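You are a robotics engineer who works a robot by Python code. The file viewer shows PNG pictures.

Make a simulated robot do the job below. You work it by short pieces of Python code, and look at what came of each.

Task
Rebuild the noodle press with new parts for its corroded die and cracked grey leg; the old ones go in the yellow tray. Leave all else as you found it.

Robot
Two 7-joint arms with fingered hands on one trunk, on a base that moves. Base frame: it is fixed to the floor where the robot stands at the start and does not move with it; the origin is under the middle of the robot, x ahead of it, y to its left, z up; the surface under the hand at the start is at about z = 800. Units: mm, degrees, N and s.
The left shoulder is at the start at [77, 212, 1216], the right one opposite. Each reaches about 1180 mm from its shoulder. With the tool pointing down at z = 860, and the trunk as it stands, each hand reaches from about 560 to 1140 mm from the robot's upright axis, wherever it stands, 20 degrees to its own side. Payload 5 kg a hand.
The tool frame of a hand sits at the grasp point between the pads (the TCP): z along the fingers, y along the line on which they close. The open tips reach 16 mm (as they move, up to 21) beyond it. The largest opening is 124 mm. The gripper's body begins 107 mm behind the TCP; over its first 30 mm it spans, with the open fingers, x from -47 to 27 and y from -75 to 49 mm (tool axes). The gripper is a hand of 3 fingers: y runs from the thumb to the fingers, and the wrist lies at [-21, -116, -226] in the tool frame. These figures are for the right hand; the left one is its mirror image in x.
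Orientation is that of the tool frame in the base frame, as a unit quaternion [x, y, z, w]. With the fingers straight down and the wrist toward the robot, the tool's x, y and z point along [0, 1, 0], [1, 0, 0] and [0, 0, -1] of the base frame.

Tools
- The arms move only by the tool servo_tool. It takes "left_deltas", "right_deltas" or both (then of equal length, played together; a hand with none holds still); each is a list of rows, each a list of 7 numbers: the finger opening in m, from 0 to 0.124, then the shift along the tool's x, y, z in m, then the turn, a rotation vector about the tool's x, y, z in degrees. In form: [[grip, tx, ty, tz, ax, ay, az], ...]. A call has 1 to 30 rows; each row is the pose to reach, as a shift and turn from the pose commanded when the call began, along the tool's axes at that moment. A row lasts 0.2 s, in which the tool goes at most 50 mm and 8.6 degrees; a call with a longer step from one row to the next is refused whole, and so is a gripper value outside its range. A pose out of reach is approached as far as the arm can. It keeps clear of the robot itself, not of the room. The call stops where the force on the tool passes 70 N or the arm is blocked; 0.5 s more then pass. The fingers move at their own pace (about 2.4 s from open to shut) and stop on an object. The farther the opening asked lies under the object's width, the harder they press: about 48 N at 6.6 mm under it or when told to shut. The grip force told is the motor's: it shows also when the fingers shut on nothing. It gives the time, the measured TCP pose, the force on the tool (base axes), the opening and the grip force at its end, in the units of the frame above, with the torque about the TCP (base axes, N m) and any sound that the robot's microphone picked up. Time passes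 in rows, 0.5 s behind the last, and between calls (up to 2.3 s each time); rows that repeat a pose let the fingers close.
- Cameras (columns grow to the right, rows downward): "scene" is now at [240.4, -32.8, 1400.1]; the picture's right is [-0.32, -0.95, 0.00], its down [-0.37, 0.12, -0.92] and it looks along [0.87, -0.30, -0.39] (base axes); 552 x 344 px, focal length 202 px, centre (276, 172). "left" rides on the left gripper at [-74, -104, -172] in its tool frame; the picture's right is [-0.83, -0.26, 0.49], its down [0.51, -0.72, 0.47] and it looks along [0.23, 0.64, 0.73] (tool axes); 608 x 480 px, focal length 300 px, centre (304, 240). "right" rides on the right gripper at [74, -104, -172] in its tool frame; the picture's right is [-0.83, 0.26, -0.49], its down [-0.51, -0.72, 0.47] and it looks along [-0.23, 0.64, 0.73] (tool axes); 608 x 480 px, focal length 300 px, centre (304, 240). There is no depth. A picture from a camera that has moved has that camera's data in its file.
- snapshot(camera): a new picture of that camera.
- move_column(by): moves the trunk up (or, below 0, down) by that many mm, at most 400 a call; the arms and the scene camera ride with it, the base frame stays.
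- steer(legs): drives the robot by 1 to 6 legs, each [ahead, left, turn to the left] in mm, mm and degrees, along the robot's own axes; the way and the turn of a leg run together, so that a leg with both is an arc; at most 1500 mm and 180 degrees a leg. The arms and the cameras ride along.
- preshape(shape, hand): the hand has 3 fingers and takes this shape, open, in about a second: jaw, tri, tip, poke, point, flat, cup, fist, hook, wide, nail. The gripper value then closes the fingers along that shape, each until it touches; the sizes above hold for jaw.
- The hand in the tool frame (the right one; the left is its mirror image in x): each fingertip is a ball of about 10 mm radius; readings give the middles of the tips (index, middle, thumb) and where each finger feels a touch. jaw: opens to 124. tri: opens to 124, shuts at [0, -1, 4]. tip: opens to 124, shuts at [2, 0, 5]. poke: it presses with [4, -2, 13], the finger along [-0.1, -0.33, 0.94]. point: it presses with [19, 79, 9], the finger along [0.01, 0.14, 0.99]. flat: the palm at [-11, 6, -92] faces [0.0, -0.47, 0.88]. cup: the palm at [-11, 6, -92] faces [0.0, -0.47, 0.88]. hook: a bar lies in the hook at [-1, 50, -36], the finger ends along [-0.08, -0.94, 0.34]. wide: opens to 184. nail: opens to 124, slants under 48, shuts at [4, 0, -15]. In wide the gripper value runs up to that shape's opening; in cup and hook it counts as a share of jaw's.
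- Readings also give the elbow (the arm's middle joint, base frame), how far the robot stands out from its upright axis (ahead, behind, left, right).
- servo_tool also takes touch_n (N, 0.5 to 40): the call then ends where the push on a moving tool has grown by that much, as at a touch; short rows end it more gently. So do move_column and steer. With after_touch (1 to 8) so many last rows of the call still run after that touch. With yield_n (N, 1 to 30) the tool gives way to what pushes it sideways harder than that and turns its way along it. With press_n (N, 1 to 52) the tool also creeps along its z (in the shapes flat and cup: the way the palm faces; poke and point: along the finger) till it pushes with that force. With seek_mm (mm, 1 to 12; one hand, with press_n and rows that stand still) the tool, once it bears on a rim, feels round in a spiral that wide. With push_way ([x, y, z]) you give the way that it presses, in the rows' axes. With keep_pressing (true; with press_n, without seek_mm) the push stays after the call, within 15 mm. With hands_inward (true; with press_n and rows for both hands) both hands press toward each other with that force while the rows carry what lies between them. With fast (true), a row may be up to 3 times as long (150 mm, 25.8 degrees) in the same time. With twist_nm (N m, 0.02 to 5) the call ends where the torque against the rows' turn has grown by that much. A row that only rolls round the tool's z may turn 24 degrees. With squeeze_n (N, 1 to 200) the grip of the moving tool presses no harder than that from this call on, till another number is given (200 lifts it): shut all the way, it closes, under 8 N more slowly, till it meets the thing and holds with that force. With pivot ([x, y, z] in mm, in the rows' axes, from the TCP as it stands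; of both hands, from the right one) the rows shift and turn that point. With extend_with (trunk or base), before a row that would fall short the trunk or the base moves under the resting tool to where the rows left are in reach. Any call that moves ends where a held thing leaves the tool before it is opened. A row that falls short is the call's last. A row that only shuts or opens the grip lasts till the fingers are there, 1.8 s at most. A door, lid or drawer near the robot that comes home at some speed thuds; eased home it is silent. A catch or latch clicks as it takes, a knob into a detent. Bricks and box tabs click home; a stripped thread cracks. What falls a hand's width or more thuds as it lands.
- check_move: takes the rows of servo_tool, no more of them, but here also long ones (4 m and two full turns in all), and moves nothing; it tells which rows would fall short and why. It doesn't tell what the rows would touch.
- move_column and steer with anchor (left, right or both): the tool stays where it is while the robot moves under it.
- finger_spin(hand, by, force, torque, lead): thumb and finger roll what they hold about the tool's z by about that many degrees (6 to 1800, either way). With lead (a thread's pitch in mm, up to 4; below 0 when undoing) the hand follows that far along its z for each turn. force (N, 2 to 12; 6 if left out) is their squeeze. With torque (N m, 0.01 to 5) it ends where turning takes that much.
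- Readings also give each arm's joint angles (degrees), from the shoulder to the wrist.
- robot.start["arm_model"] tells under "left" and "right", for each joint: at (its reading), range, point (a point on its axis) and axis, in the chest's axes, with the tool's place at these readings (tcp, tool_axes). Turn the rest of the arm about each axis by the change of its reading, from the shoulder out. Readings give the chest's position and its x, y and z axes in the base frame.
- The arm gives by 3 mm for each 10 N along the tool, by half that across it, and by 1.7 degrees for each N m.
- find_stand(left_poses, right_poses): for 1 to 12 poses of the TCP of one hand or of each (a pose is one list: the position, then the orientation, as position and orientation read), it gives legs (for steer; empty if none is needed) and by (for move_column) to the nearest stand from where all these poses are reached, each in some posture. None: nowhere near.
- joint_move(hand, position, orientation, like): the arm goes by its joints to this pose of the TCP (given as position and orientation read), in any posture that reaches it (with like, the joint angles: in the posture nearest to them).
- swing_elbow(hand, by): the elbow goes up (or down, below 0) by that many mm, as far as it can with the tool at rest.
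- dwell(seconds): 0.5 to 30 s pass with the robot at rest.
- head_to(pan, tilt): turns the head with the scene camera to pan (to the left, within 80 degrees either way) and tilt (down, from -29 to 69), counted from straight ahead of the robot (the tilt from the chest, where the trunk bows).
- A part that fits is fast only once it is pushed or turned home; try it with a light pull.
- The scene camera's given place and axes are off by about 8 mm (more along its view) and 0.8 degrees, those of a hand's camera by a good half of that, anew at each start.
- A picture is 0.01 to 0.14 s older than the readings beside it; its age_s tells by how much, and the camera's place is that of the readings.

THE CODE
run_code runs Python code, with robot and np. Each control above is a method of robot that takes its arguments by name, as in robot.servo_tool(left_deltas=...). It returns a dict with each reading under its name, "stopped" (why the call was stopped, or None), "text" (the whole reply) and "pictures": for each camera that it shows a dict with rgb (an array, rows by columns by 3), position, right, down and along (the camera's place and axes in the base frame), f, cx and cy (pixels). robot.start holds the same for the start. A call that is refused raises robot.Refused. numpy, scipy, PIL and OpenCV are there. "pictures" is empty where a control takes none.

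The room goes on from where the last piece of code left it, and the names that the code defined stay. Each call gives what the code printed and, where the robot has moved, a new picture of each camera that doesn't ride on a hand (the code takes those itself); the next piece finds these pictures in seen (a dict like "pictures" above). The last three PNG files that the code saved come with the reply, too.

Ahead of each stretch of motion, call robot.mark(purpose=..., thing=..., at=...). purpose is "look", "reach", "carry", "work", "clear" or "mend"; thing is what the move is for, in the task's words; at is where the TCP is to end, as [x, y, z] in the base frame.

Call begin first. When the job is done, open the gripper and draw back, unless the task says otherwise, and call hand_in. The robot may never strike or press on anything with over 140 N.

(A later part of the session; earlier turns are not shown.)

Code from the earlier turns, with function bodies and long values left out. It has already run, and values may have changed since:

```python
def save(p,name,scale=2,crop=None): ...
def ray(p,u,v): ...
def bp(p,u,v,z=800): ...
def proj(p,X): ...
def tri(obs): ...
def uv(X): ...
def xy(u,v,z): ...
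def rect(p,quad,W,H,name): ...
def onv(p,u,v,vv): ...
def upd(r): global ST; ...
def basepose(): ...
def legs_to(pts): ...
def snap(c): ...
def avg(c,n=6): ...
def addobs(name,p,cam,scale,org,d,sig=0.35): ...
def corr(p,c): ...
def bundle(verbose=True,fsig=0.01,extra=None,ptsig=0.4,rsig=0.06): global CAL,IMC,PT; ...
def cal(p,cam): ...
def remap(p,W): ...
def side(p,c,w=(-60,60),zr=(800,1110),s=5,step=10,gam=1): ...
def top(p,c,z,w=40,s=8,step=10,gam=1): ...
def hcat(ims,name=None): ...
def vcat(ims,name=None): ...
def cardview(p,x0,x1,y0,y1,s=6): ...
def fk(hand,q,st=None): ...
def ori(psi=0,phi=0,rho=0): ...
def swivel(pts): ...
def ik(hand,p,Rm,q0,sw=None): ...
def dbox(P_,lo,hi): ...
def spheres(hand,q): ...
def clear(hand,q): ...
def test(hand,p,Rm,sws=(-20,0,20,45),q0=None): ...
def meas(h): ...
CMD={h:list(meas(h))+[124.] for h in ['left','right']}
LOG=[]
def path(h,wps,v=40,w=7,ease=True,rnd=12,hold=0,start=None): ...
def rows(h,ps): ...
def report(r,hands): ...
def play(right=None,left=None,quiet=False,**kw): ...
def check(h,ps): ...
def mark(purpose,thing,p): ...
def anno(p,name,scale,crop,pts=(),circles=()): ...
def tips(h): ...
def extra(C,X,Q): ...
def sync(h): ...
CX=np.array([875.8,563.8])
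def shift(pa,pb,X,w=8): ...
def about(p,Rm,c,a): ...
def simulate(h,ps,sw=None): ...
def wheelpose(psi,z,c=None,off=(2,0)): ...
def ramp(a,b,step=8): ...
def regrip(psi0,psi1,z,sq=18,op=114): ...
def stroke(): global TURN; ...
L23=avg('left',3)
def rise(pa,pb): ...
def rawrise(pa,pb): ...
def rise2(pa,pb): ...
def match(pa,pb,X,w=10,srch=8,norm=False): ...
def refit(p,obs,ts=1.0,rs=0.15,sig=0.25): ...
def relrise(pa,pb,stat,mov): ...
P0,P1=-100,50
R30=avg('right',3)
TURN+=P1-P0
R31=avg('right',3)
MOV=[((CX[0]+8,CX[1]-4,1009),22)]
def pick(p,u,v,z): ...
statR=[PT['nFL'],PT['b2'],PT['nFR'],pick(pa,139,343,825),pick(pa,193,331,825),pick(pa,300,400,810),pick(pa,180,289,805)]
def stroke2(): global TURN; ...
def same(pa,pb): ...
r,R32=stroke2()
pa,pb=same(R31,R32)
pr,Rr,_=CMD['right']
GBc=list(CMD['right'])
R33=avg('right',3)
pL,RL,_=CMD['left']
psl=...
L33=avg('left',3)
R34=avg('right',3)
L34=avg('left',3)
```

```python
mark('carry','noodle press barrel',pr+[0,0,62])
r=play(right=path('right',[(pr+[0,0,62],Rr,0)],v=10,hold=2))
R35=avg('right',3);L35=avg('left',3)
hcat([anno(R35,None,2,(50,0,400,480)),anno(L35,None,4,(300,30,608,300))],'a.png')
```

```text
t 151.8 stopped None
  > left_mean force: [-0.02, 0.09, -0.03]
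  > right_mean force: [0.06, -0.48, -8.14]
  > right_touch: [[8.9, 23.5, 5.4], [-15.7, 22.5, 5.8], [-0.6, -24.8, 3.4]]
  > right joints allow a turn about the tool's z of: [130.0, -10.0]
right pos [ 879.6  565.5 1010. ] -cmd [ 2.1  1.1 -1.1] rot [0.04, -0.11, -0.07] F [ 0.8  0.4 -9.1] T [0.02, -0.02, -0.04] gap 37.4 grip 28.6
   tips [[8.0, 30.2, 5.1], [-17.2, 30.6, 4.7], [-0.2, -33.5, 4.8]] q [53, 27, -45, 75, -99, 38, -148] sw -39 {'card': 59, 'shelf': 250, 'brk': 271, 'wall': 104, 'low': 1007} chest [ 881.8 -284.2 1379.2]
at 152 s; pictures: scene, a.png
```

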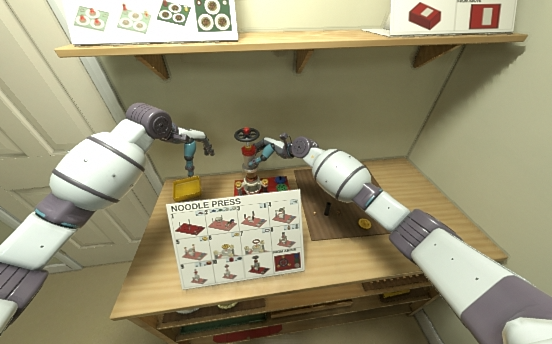

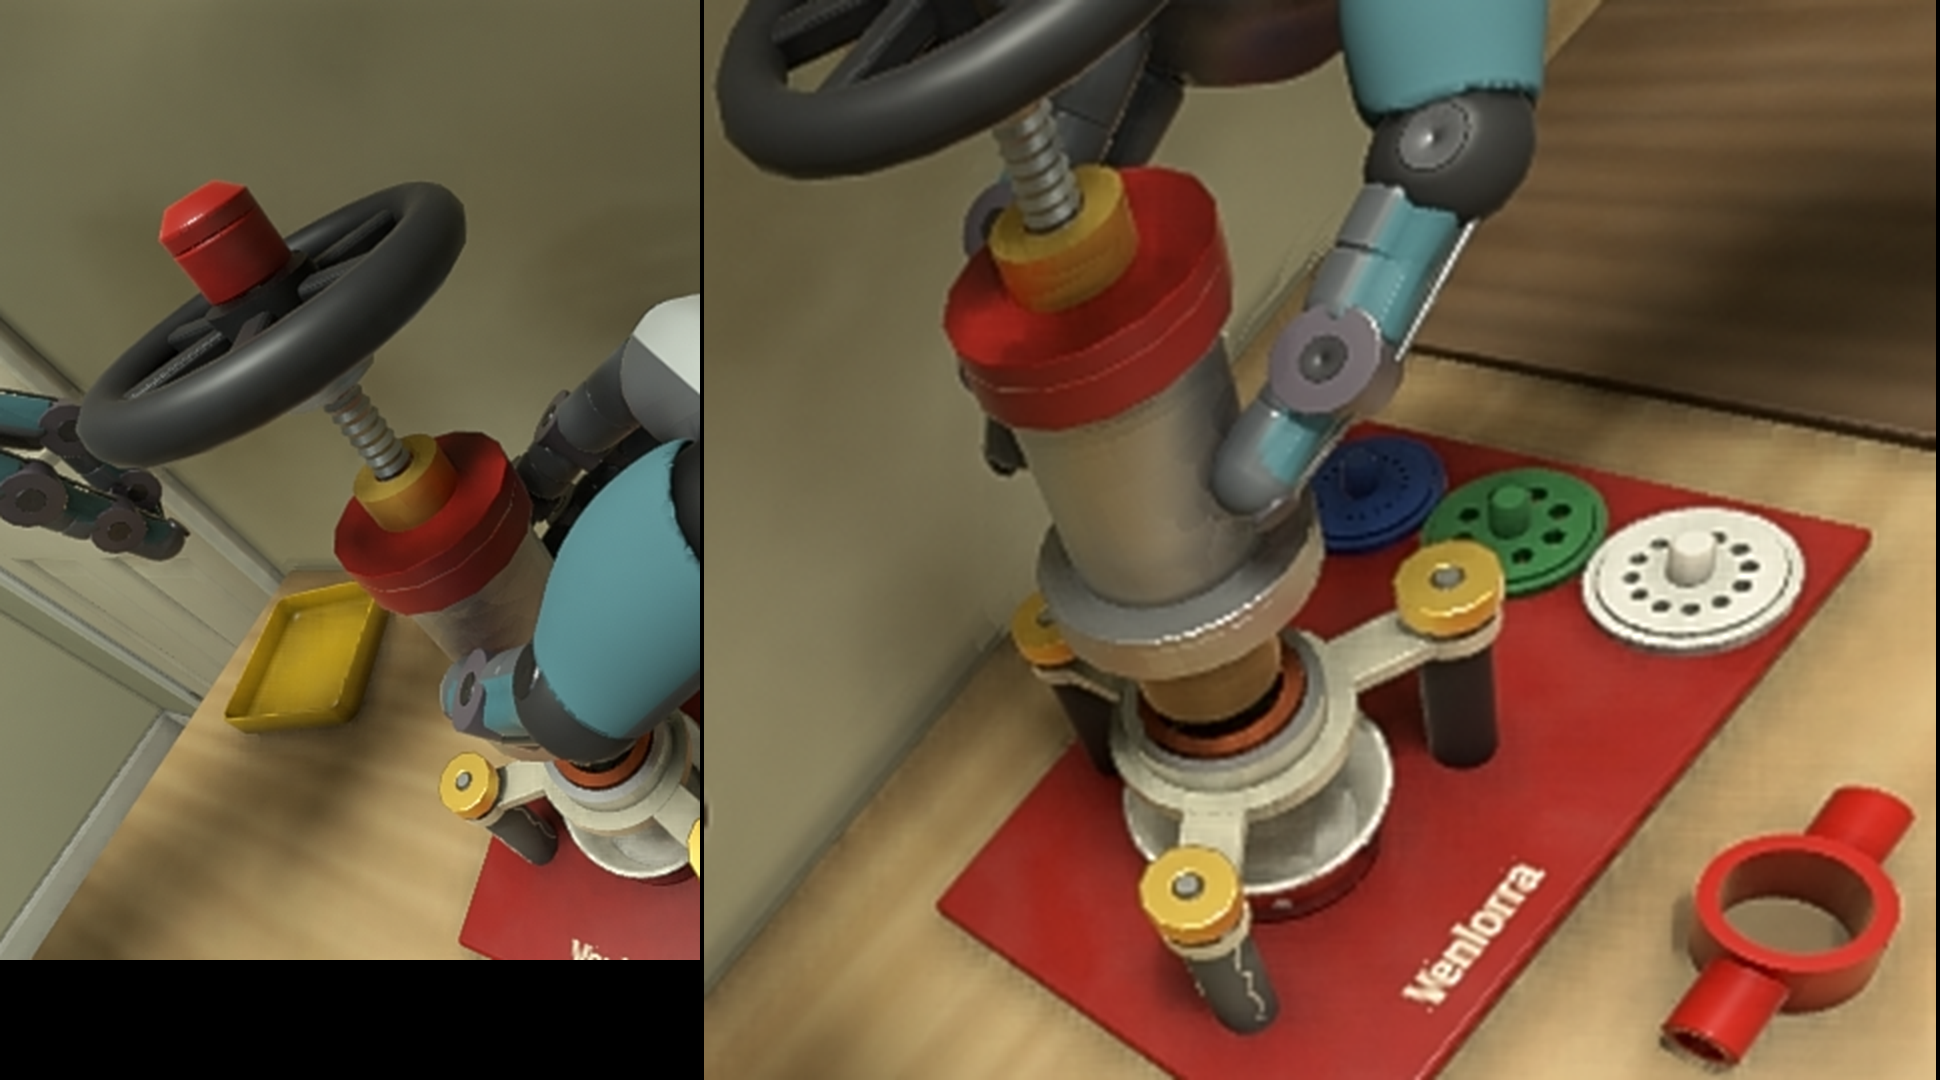

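```python
PARK=np.array([1205,600.])
def stackpose(c,z,psi):
    p,Rm=about(GBc[0],GBc[1],CX,psi-4);return p+np.r_[np.array(c)-CX,z-GBc[0][2]],Rm
pp,Rp=stackpose(PARK,880,-27)
ps=path('right',[(pr+[0,0,118],Rr,0,16),(stackpose((975,572),1066,-3)[0],stackpose((975,572),1066,-3)[1],0,26),(pp+[-10,0,60],Rp,0,30),(pp,Rp,0,16)],rnd=10)
print(np.array([p[0] for p in ps]))
simulate('right',ps[::2]);check('right',ps[:30])
```

```text
[[ 877.5  564.4 1017.4]
 [ 877.5  564.4 1030.3]
 [ 877.5  564.4 1045.6]
 [ 879.   564.5 1060. ]
 [ 893.   565.7 1066.5]
 [ 917.1  567.6 1066.7]
 [ 941.9  569.6 1066.4]
 [ 966.7  571.7 1065.3]
 [ 991.5  574.3 1057.1]
 [1016.3  577.3 1043.3]
 [1041.1  580.4 1029.2]
 [1065.9  583.4 1015. ]
 [1090.7  586.5 1000.8]
 [1115.5  589.6  986.6]
 [1140.3  592.7  972.4]
 [1165.   595.7  958.2]
 [1187.8  598.5  943.9]
 [1198.2  599.6  929.1]
 [1201.1  599.7  914. ]
 [1203.6  599.7  899. ]
 [1205.7  599.7  886.2]
 [1206.8  599.7  880. ]]
right n 11 worst {'card': 59, 'shelf': 194, 'brk': 217, 'wall': 104, 'low': 899} ikerr 0.0 qend [  38.   36.  -28.   66. -103.   25. -148.]
every row is in reach
right fingertips at the last pose, as now bent (base frame): [[1353.0, -200.0, 883.0], [1359.0, -211.0, 862.0], [1299.0, -233.0, 877.0]]
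at 152 s; pictures: scene
```

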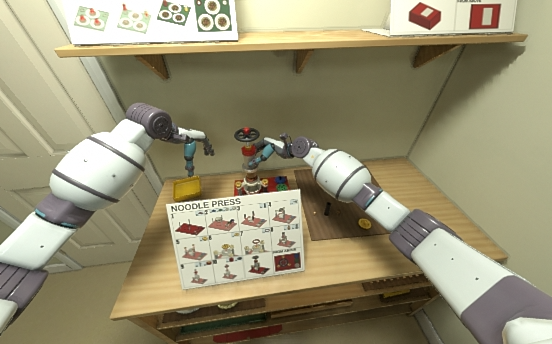

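```python
mark('carry','noodle press barrel',pp-[0,0,21])
r=play(right=ps)
R36=avg('right',3);L36=avg('left',4)
hcat([anno(R36,None,2,(50,0,400,480)),anno(L36,None,4,(300,30,608,300))],'a.png')
hcat([side(cal(L36,'left'),CX,w=(-45,45),zr=(840,1010),s=7),side(cal(R36,'right'),PARK,w=(-60,60),zr=(790,1040),s=4.8)],'b.png')
```

```text
t 156.7 stopped None
  > right_touch: [[7.8, 23.1, 4.8], [-15.8, 22.2, 4.7], [0.4, -25.6, 3.1]]
  > right joints allow a turn about the tool's z of: [0.0, 0.0]
right pos [1208.3  600.5  878.4] -cmd [ 1.6  0.8 -1.6] rot [-0.28, -0.03, 0.13] F [ 0.   1.  -8.7] T [-0.02, -0.04, 0.0] gap 37.9 grip 27.8
   tips [[8.0, 30.2, 5.1], [-16.4, 28.9, 4.7], [-0.2, -33.5, 4.8]] q [41, 39, -36, 65, -97, 20, -148] sw -31 {'card': 248, 'shelf': 381, 'brk': 390, 'wall': 116, 'low': 891} chest [ 882.  -283.5 1379.3]
at 157 s; pictures: scene, a.png, b.png
```

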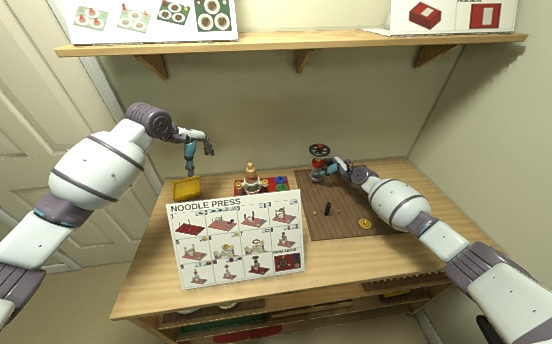

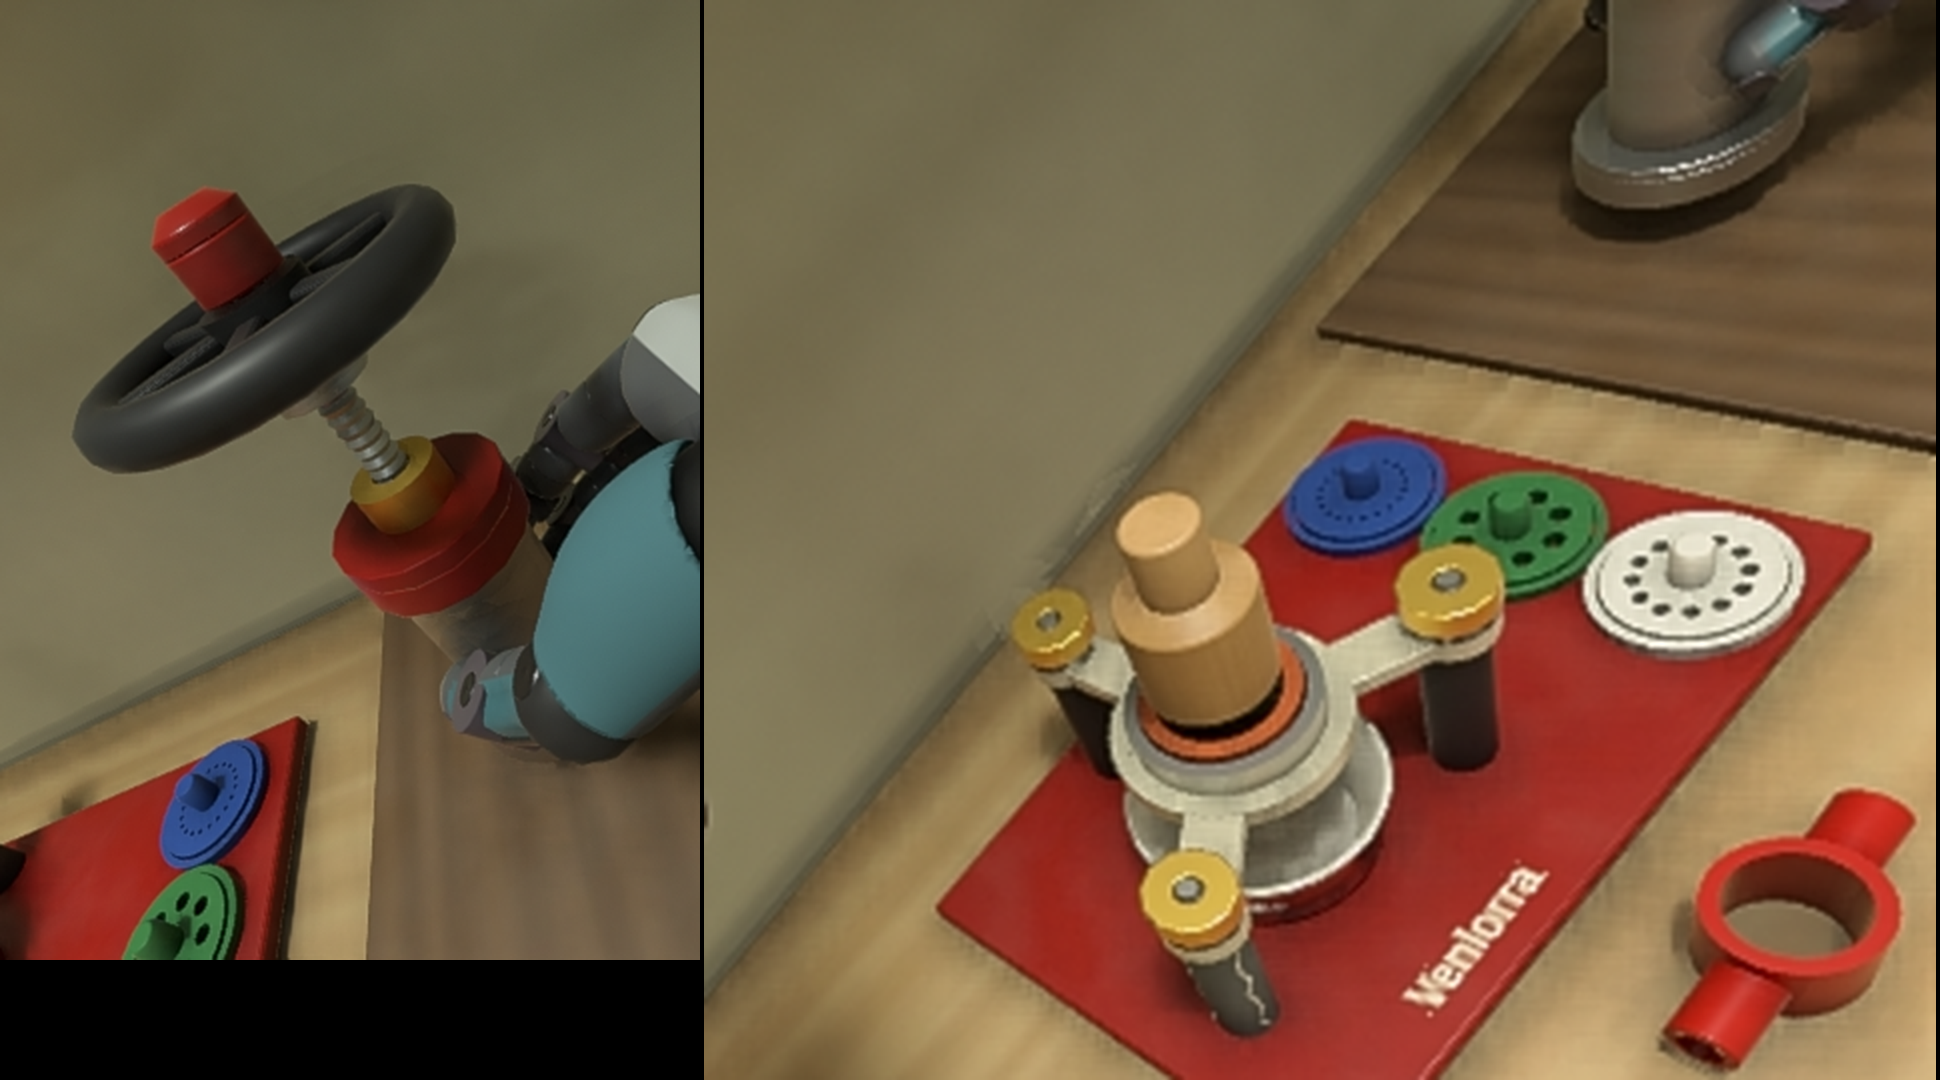

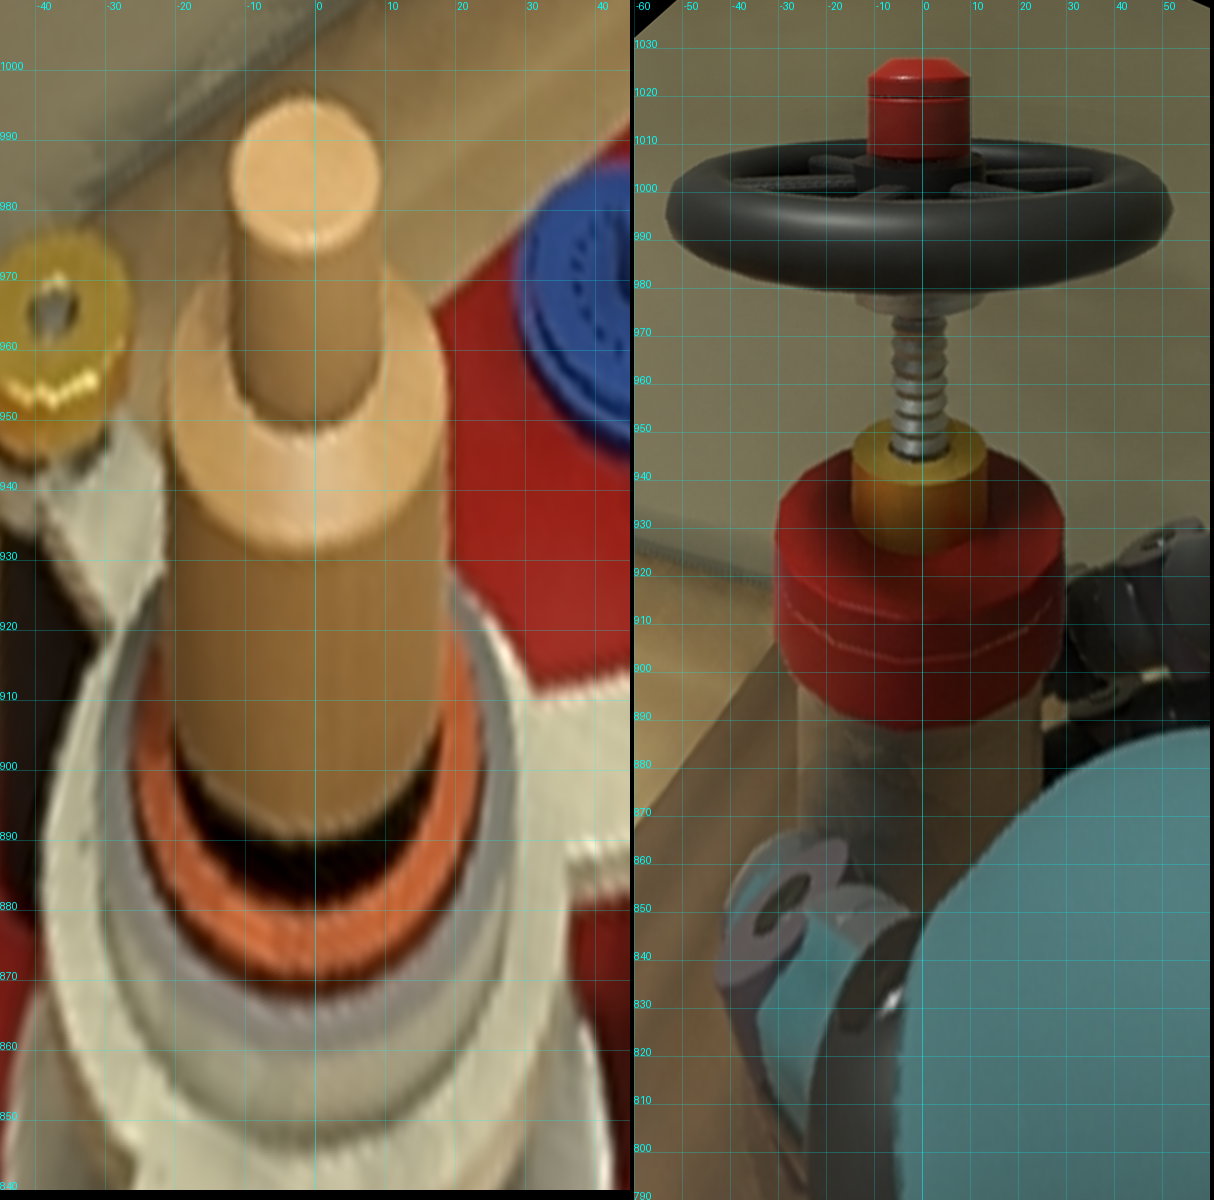

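```python
mark('carry','noodle press barrel',pp-[0,0,21])
r=play(right=[(pp-[0,0,d],Rp,0) for d in (5,10,14,17,19,21,23,25,27,29)],touch_n=7)
```

```text
t 159.2 stopped stopped in row 10 (right hand): the force on the tool changed by as much as was asked; the commanded pose now lies on the row's line, as far along as the tool got
  > right_touch: [[7.6, 22.7, 5.6], [-15.5, 21.8, 5.1], [0.1, -25.9, 3.3]]
  > right joints allow a turn about the tool's z of: [0.0, 0.0]
  > stopped in row 10 (right hand): the force on the tool changed by as much as was asked; the commanded pose now lies on the row's line, as far along as the tool got
right pos [1207.1  597.9  857.7] -cmd [ 0.4 -1.8  6.7] rot [0.15, -0.15, 0.18] F [-0.7  1.3 -3.3] T [0.09, 0.01, -0.04] gap 38.4 grip 28.0
   tips [[8.0, 30.2, 5.1], [-16.4, 28.9, 4.7], [-0.2, -33.5, 4.8]] q [40, 37, -35, 63, -92, 20, -155] sw -33 {'card': 244, 'shelf': 403, 'brk': 409, 'wall': 118, 'low': 870} chest [ 881.8 -284.1 1379.2]
at 159 s; pictures: scene
```

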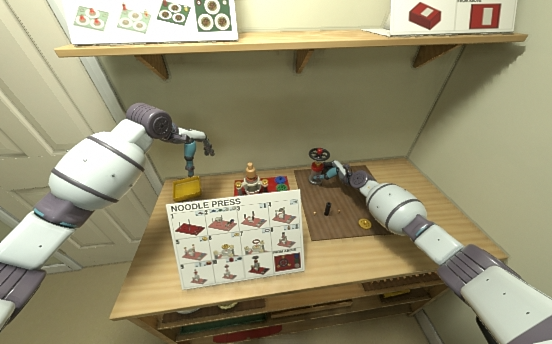

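```python
pm,_=meas('right');CMD['right'][0]=np.array([pp[0],pp[1],pm[2]-0.3]);GPARK=list(CMD['right']);GPARKm=meas('right')
def table(h,pts,psis,sws,q0):
    for nm,p in pts:
        for psi in psis:
            out=[]
            for sw in sws:
                q,e=ik(h,p,ori(psi),q0,sw);c=clear(h,q);out.append('sw%d: card %d wall %d e%.0f q%s'%(sw,c['card'],c['wall'],e,q[[2,3,4,5,6]].round(0).astype(int).tolist()))
            print(h,nm,psi,' | '.join(out))
table('left',[('plunger',(876,564,977)),('die',(876,564,905)),('FL',(814,530,903)),('FLleg',(814,530,872)),('B',(878,634,903)),('FR',(936,527,903)),('tray',(570,620,830)),('park',(690,470,815))],(0,-30,-60,-85),(-45,-10,25),[85,24,-81,82,60,-60,20])
table('right',[('die',(876,564,905)),('FL',(814,530,903)),('B',(878,634,903)),('FR',(936,527,903)),('board',(1200,470,815)),('newdie',(1340,301,822))],(-30,0,25),(-40,-5,25),[82,21,-95,74,-138,58,-110])
```

```text
die 0 sw-45: card -49 wall 110 e0 q[-50, 74, 18, -72, 43] | sw-10: card 18 wall 110 e0 q[-84, 74, 38, -62, 64] | sw25: card 80 wall 110 e0 q[-120, 74, 54, -46, 83]
left die -30 sw-45: card -44 wall 110 e0 q[-47, 71, 39, -62, 6] | sw-10: card 22 wall 110 e0 q[-83, 71, 57, -47, 23] | sw25: card 86 wall 110 e0 q[-120, 71, 73, -27, 38]
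left die -60 sw-45: card -33 wall 113 e0 q[-46, 60, 63, -64, -35] | sw-10: card 37 wall 113 e0 q[-81, 60, 90, -47, -30] | sw25: card 99 wall 113 e0 q[-118, 60, 128, -30, -40]
left die -85 sw-45: card 2 wall 89 e0 q[-46, 44, 77, -74, -68] | sw-10: card 54 wall 89 e0 q[-81, 44, 109, -61, -68] | sw25: card 108 wall 94 e0 q[-117, 44, 147, -50, -78]
left FL 0 sw-45: card -47 wall 144 e0 q[-46, 84, 19, -74, 41] | sw-10: card 9 wall 144 e0 q[-83, 84, 36, -63, 64] | sw25: card 50 wall 144 e0 q[-121, 84, 49, -46, 86]
left FL -30 sw-45: card -46 wall 144 e0 q[-43, 80, 40, -65, 5] | sw-10: card 13 wall 144 e0 q[-80, 80, 56, -47, 23] | sw25: card 73 wall 144 e0 q[-121, 80, 67, -27, 42]
left FL -60 sw-45: card -43 wall 147 e0 q[-42, 70, 63, -67, -35] | sw-10: card 26 wall 147 e0 q[-79, 70, 88, -47, -29] | sw25: card 86 wall 147 e0 q[-119, 70, 124, -28, -38]
left FL -85 sw-45: card -27 wall 122 e0 q[-43, 57, 76, -78, -65] | sw-10: card 43 wall 122 e0 q[-80, 57, 107, -61, -65] | sw25: card 98 wall 127 e0 q[-118, 57, 144, -47, -78]
left FLleg 0 sw-45: card -69 wall 144 e0 q[-47, 81, 18, -71, 41] | sw-10: card -16 wall 144 e0 q[-83, 81, 34, -61, 64] | sw25: card 41 wall 144 e0 q[-121, 81, 47, -45, 87]
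left FLleg -30 sw-45: card -59 wall 144 e0 q[-43, 78, 40, -62, 4] | sw-10: card -10 wall 144 e0 q[-81, 78, 55, -45, 23] | sw25: card 48 wall 144 e0 q[-121, 78, 65, -25, 42]
left FLleg -60 sw-45: card -63 wall 147 e0 q[-42, 67, 63, -65, -37] | sw-10: card 4 wall 147 e0 q[-80, 67, 89, -46, -31] | sw25: card 63 wall 147 e0 q[-119, 67, 126, -27, -41]
left FLleg -85 sw-45: card -46 wall 123 e0 q[-43, 54, 76, -76, -68] | sw-10: card 24 wall 123 e0 q[-80, 54, 107, -60, -68] | sw25: card 75 wall 128 e0 q[-117, 54, 145, -46, -80]
left B 0 sw-45: card -29 wall 40 e0 q[-50, 57, 21, -64, 38] | sw-10: card 39 wall 40 e0 q[-84, 57, 43, -55, 55] | sw25: card 98 wall 40 e0 q[-119, 57, 64, -41, 69]
left B -30 sw-45: card -19 wall 40 e0 q[-48, 53, 44, -56, -2] | sw-10: card 44 wall 40 e0 q[-82, 53, 67, -43, 10] | sw25: card 102 wall 40 e0 q[-118, 53, 95, -27, 14]
left B -60 sw-45: card 22 wall 43 e0 q[-47, 35, 70, -60, -49] | sw-10: card 62 wall 43 e0 q[-82, 35, 103, -50, -48] | sw25: card 106 wall 43 e0 q[-117, 35, 142, -41, -56]
left B -85 sw-45: card 63 wall 51 e14 q[-25, 9, 60, -70, -87] | sw-10: card 64 wall 52 e14 q[-28, 9, 63, -69, -87] | sw25: card 76 wall 52 e14 q[-74, 9, 109, -66, -87]
left FR 0 sw-45: card -45 wall 147 e0 q[-53, 78, 15, -76, 49] | sw-10: card 12 wall 147 e0 q[-87, 78, 35, -66, 70] | sw25: card 48 wall 147 e0 q[-121, 78, 52, -50, 90]
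left FR -30 sw-45: card -50 wall 147 e0 q[-50, 76, 35, -64, 14] | sw-10: card 14 wall 147 e0 q[-85, 76, 51, -49, 33] | sw25: card 71 wall 147 e0 q[-120, 76, 63, -30, 52]
left FR -60 sw-45: card -40 wall 150 e0 q[-48, 67, 59, -64, -27] | sw-10: card 27 wall 150 e0 q[-83, 67, 83, -45, -19] | sw25: card 85 wall 150 e0 q[-119, 67, 117, -26, -25]
left FR -85 sw-45: card -22 wall 123 e0 q[-48, 54, 74, -73, -59] | sw-10: card 43 wall 122 e0 q[-83, 54, 105, -57, -59] | sw25: card 101 wall 127 e0 q[-118, 54, 143, -43, -71]
left tray 0 sw-45: card 28 wall 54 e0 q[-35, 57, 32, -54, 15] | sw-10: card 63 wall 54 e0 q[-74, 57, 51, -42, 32] | sw25: card 82 wall 54 e0 q[-116, 57, 69, -27, 47]
left tray -30 sw-45: card 60 wall 54 e0 q[-35, 46, 60, -53, -33] | sw-10: card 92 wall 54 e0 q[-73, 46, 89, -40, -28] | sw25: card 112 wall 54 e0 q[-114, 46, 128, -27, -36]
left tray -60 sw-45: card 57 wall 60 e3 q[-33, 9, 77, -64, -85] | sw-10: card 62 wall 60 e3 q[-47, 9, 91, -63, -85] | sw25: card 62 wall 60 e3 q[-47, 9, 91, -63, -85]
left tray -85 sw-45: card 42 wall 82 e30 q[35, 9, 8, -76, -110] | sw-10: card 42 wall 82 e30 q[34, 9, 8, -76, -109] | sw25: card 42 wall 82 e30 q[34, 9, 9, -76, -109]
left park 0 sw-45: card -49 wall 204 e0 q[-36, 90, 19, -66, 34] | sw-10: card -36 wall 204 e0 q[-76, 90, 30, -55, 61] | sw25: card -25 wall 204 e0 q[-122, 90, 35, -41, 90]
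left park -30 sw-45: card -19 wall 204 e0 q[-33, 85, 43, -59, -6] | sw-10: card 2 wall 204 e0 q[-73, 85, 55, -41, 15] | sw25: card 9 wall 204 e0 q[-120, 85, 57, -20, 41]
left park -60 sw-45: card 8 wall 207 e0 q[-33, 74, 65, -66, -46] | sw-10: card 34 wall 207 e0 q[-73, 74, 90, -45, -40] | sw25: card 46 wall 207 e0 q[-118, 74, 127, -24, -52]
left park -85 sw-45: card 15 wall 186 e0 q[-35, 63, 76, -78, -74] | sw-10: card 40 wall 186 e0 q[-74, 63, 105, -60, -74] | sw25: card 58 wall 190 e0 q[-116, 63, 143, -44, -87]
right die -30 sw-40: card -23 wall 114 e0 q[-63, 69, -164, 86, -101] | sw-5: card 34 wall 115 e0 q[-91, 69, -142, 79, -86] | sw25: card 82 wall 115 e0 q[-120, 69, -122, 66, -74]
right die 0 sw-40: card -41 wall 110 e0 q[-55, 74, -159, 71, -133] | sw-5: card 32 wall 110 e0 q[-90, 74, -140, 60, -113] | sw25: card 80 wall 110 e0 q[-120, 74, -126, 47, -97]
right die 25 sw-40: card -24 wall 109 e0 q[-53, 72, -143, 61, -163] | sw-5: card 43 wall 109 e0 q[-89, 72, -126, 46, -145] | sw25: card 85 wall 109 e0 q[-120, 72, -113, 30, -131]
right FL -30 sw-40: card -28 wall 148 e0 q[-67, 70, -164, 90, -96] | sw-5: card 27 wall 149 e0 q[-93, 70, -142, 82, -81] | sw25: card 54 wall 149 e0 q[-120, 70, -121, 69, -69]
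right FL 0 sw-40: card -43 wall 144 e0 q[-58, 77, -162, 75, -127] | sw-5: card 24 wall 144 e0 q[-92, 77, -142, 64, -106] | sw25: card 50 wall 144 e0 q[-121, 77, -128, 50, -90]
right FL 25 sw-40: card -44 wall 143 e0 q[-56, 76, -147, 64, -156] | sw-5: card 26 wall 143 e0 q[-91, 76, -131, 49, -136] | sw25: card 68 wall 143 e0 q[-120, 76, -121, 34, -119]
right B -30 sw-40: card -2 wall 44 e0 q[-61, 50, -164, 77, -107] | sw-5: card 54 wall 45 e0 q[-90, 50, -140, 71, -94] | sw25: card 97 wall 45 e0 q[-119, 50, -117, 60, -85]
right B 0 sw-40: card -19 wall 40 e0 q[-55, 57, -156, 64, -139] | sw-5: card 51 wall 40 e0 q[-89, 57, -134, 54, -122] | sw25: card 98 wall 40 e0 q[-119, 57, -116, 42, -111]
right B 25 sw-40: card -1 wall 39 e0 q[-53, 54, -138, 55, -172] | sw-5: card 61 wall 39 e0 q[-88, 54, -115, 42, -159] | sw25: card 103 wall 39 e0 q[-118, 54, -94, 28, -153]
right FR -30 sw-40: card -33 wall 151 e0 q[-61, 80, -164, 89, -101] | sw-5: card 22 wall 152 e0 q[-90, 80, -144, 81, -84] | sw25: card 52 wall 152 e0 q[-121, 80, -126, 66, -70]
right FR 0 sw-40: card -33 wall 147 e0 q[-51, 84, -159, 73, -134] | sw-5: card 27 wall 147 e0 q[-89, 84, -142, 61, -112] | sw25: card 48 wall 147 e0 q[-121, 84, -131, 47, -93]
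right FR 25 sw-40: card -3 wall 146 e0 q[-49, 82, -142, 64, -164] | sw-5: card 50 wall 146 e0 q[-87, 82, -128, 47, -144] | sw25: card 66 wall 146 e0 q[-121, 82, -120, 30, -126]
right board -30 sw-40: card 70 wall 208 e0 q[-46, 88, -164, 73, -112] | sw-5: card 73 wall 209 e0 q[-78, 88, -153, 67, -94] | sw25: card 79 wall 209 e0 q[-121, 88, -142, 55, -74]
right board 0 sw-40: card 107 wall 204 e0 q[-29, 87, -152, 60, -155] | sw-5: card 107 wall 204 e0 q[-73, 87, -143, 47, -129] | sw25: card 107 wall 204 e0 q[-120, 87, -142, 34, -102]
right board 25 sw-40: card 136 wall 203 e1 q[-72, 82, -117, 37, -172] | sw-5: card 137 wall 203 e0 q[-73, 82, -116, 36, -172] | sw25: card 137 wall 203 e0 q[-118, 82, -110, 18, -155]
right newdie -30 sw-40: card 165 wall 377 e0 q[-12, 108, -164, 71, -124] | sw-5: card 164 wall 378 e0 q[-43, 108, -158, 64, -102] | sw25: card 164 wall 378 e0 q[-120, 108, -156, 54, -75]
right newdie 0 sw-40: card 212 wall 373 e0 q[2, 105, -145, 62, -170] | sw-5: card 212 wall 373 e0 q[-31, 105, -142, 44, -141] | sw25: card 212 wall 373 e0 q[-115, 105, -153, 31, -107]
right newdie 25 sw-40: card 265 wall 373 e1 q[-92, 99, -111, 21, -172] | sw-5: card 266 wall 372 e0 q[-96, 99, -110, 20, -172] | sw25: card 266 wall 372 e0 q[-112, 99, -111, 17, -169]
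at 159 s; pictures: none, as the robot has not moved
```

```python
p,Rm,_=CMD['right']
ps=[(p,Rm,76)]+path('right',[(p-Rm[:,2]*85,Rm,76,25),((1295,530,1000),ori(-15,30),70),((1210,490,1065),ori(0,5),55),((1040,520,1060),ori(10),42)],rnd=9,start=(p,Rm,76))
simulate('right',ps[::2])
mark('clear','noodle press barrel',ps[-1][0])
r=play(right=ps)
R37=avg('right',4)
r=upd(robot.swing_elbow(hand='right',by=230));report(r,['right'])
R38=avg('right',4)
save(R38,'a.png',2)
```

```text
right n 10 worst {'card': 147, 'shelf': 108, 'brk': 144, 'wall': 116, 'low': 870} ikerr 0.0 qend [  62.   36.  -49.   94. -138.   77. -148.]
t 165.8 stopped None
  > right joints allow a turn about the tool's z of: [330.0, -20.0]
right pos [1042.1  520.9 1056. ] -cmd [ 2.1  0.9 -4. ] rot [0.02, 0.26, 0.03] F [-0.4  0.7 -0.6] T [0.02, 0.0, 0.0] gap 40.8 grip 0.0
   tips [[9.4, 29.6, 6.3], [-15.2, 30.7, 5.3], [0.3, -30.8, 2.3]] q [68, 39, -58, 94, -134, 73, -143] sw -25 {'card': 161, 'shelf': 110, 'brk': 145, 'wall': 154, 'low': 1121} chest [ 881.2 -284.1 1378.4]
t 168.3 stopped None
right pos [1041.7  520.9 1055.6] -cmd [ 1.7  0.9 -4.4] rot [0.02, 0.26, 0.03] F [ 0.5  0.1 -0.5] T [0.02, 0.0, 0.0] gap 40.8 grip 0.0
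   tips [[9.4, 29.6, 6.3], [-15.2, 30.7, 5.3], [0.3, -30.8, 2.3]] q [107, 41, -116, 94, -116, 46, -121] sw 19 {'card': 167, 'shelf': 106, 'brk': 140, 'wall': 154, 'low': 1120} chest [ 881.4 -284.1 1378.5]
at 168 s; pictures: scene, a.png
```

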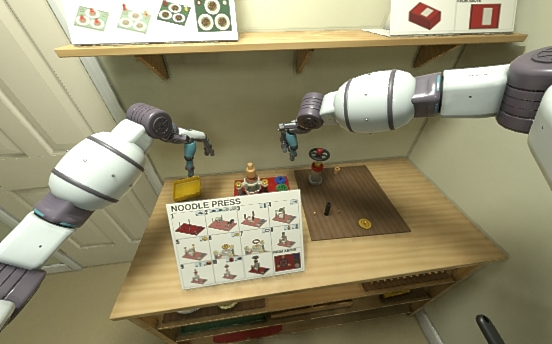

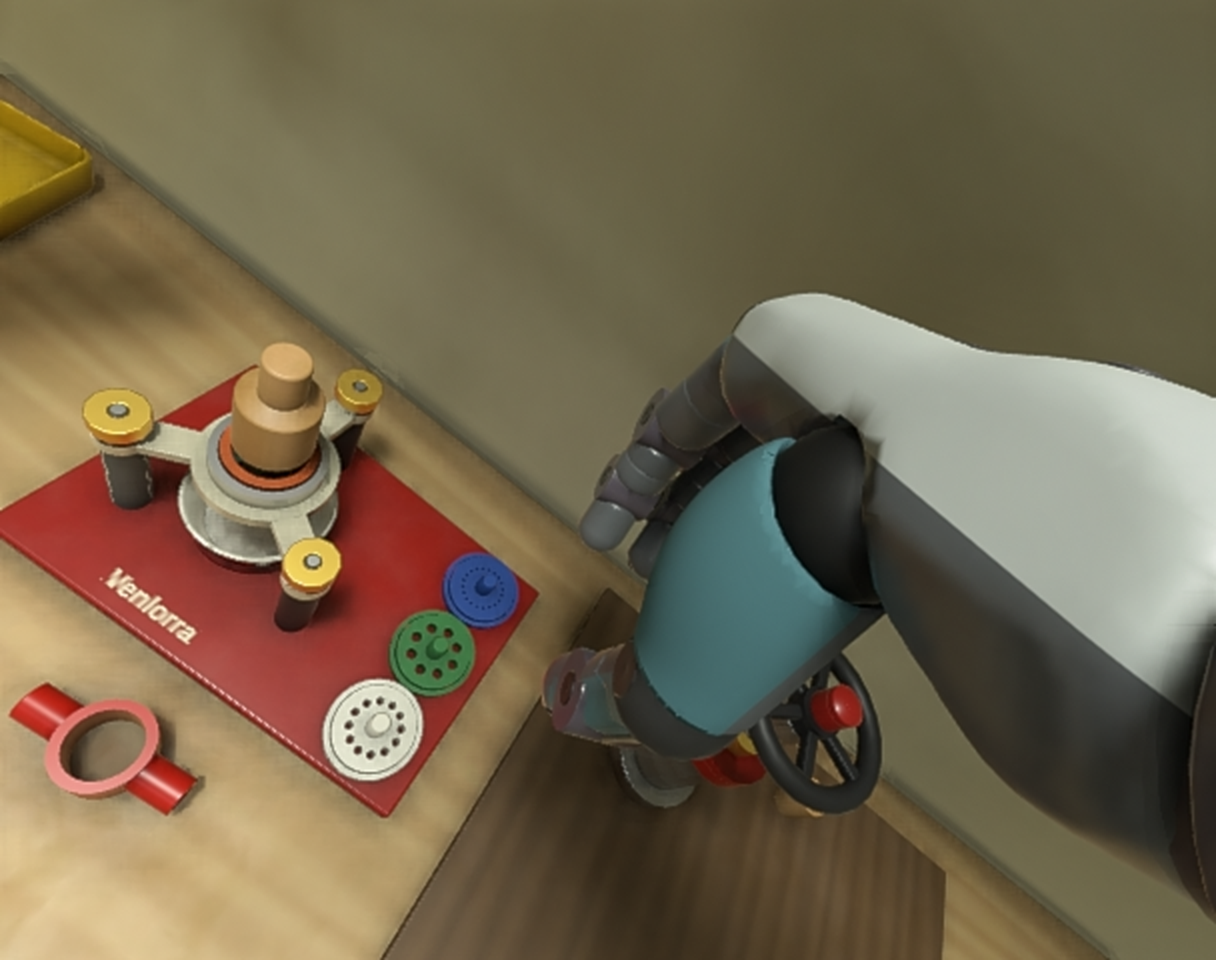

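```python
p=cal(R38,'right')
obs=[(PT[k],np.array(m)/2) for k,m in dict(nFL=(118,410),nFR=(313,561),nB=(360,387),b4=(539,594),b3=(386,815),white=(379,723)).items()]
p38,c,res=refit(p,obs,1.2,.15,.5);print(c,res)
top(p38,(1010,560),818,100,7,10).save('a.png')
hcat([top(p38,(860,500),809.5,60,7,10),top(cal(L23,'left'),(860,500),809.5,60,7,10)],'b.png')
print(np.array([uv(l[5]['chest position']) for l in LOG]).std(0),np.array([l[5]['robot x, y, heading'] for l in LOG]).std(0))
```

```text
[ 0.4  1.1  0.4 -0.   0.  -0. ] [[ 0.1  0.3]
 [ 0.1  0.3]
 [ 0.1 -0.3]
 [-0.4 -0.5]
 [-0.3  0.5]
 [ 0.2 -0.4]]
[0.6 0.9 0.5] [0. 0. 0.]
at 168 s; pictures: a.png, b.png
```

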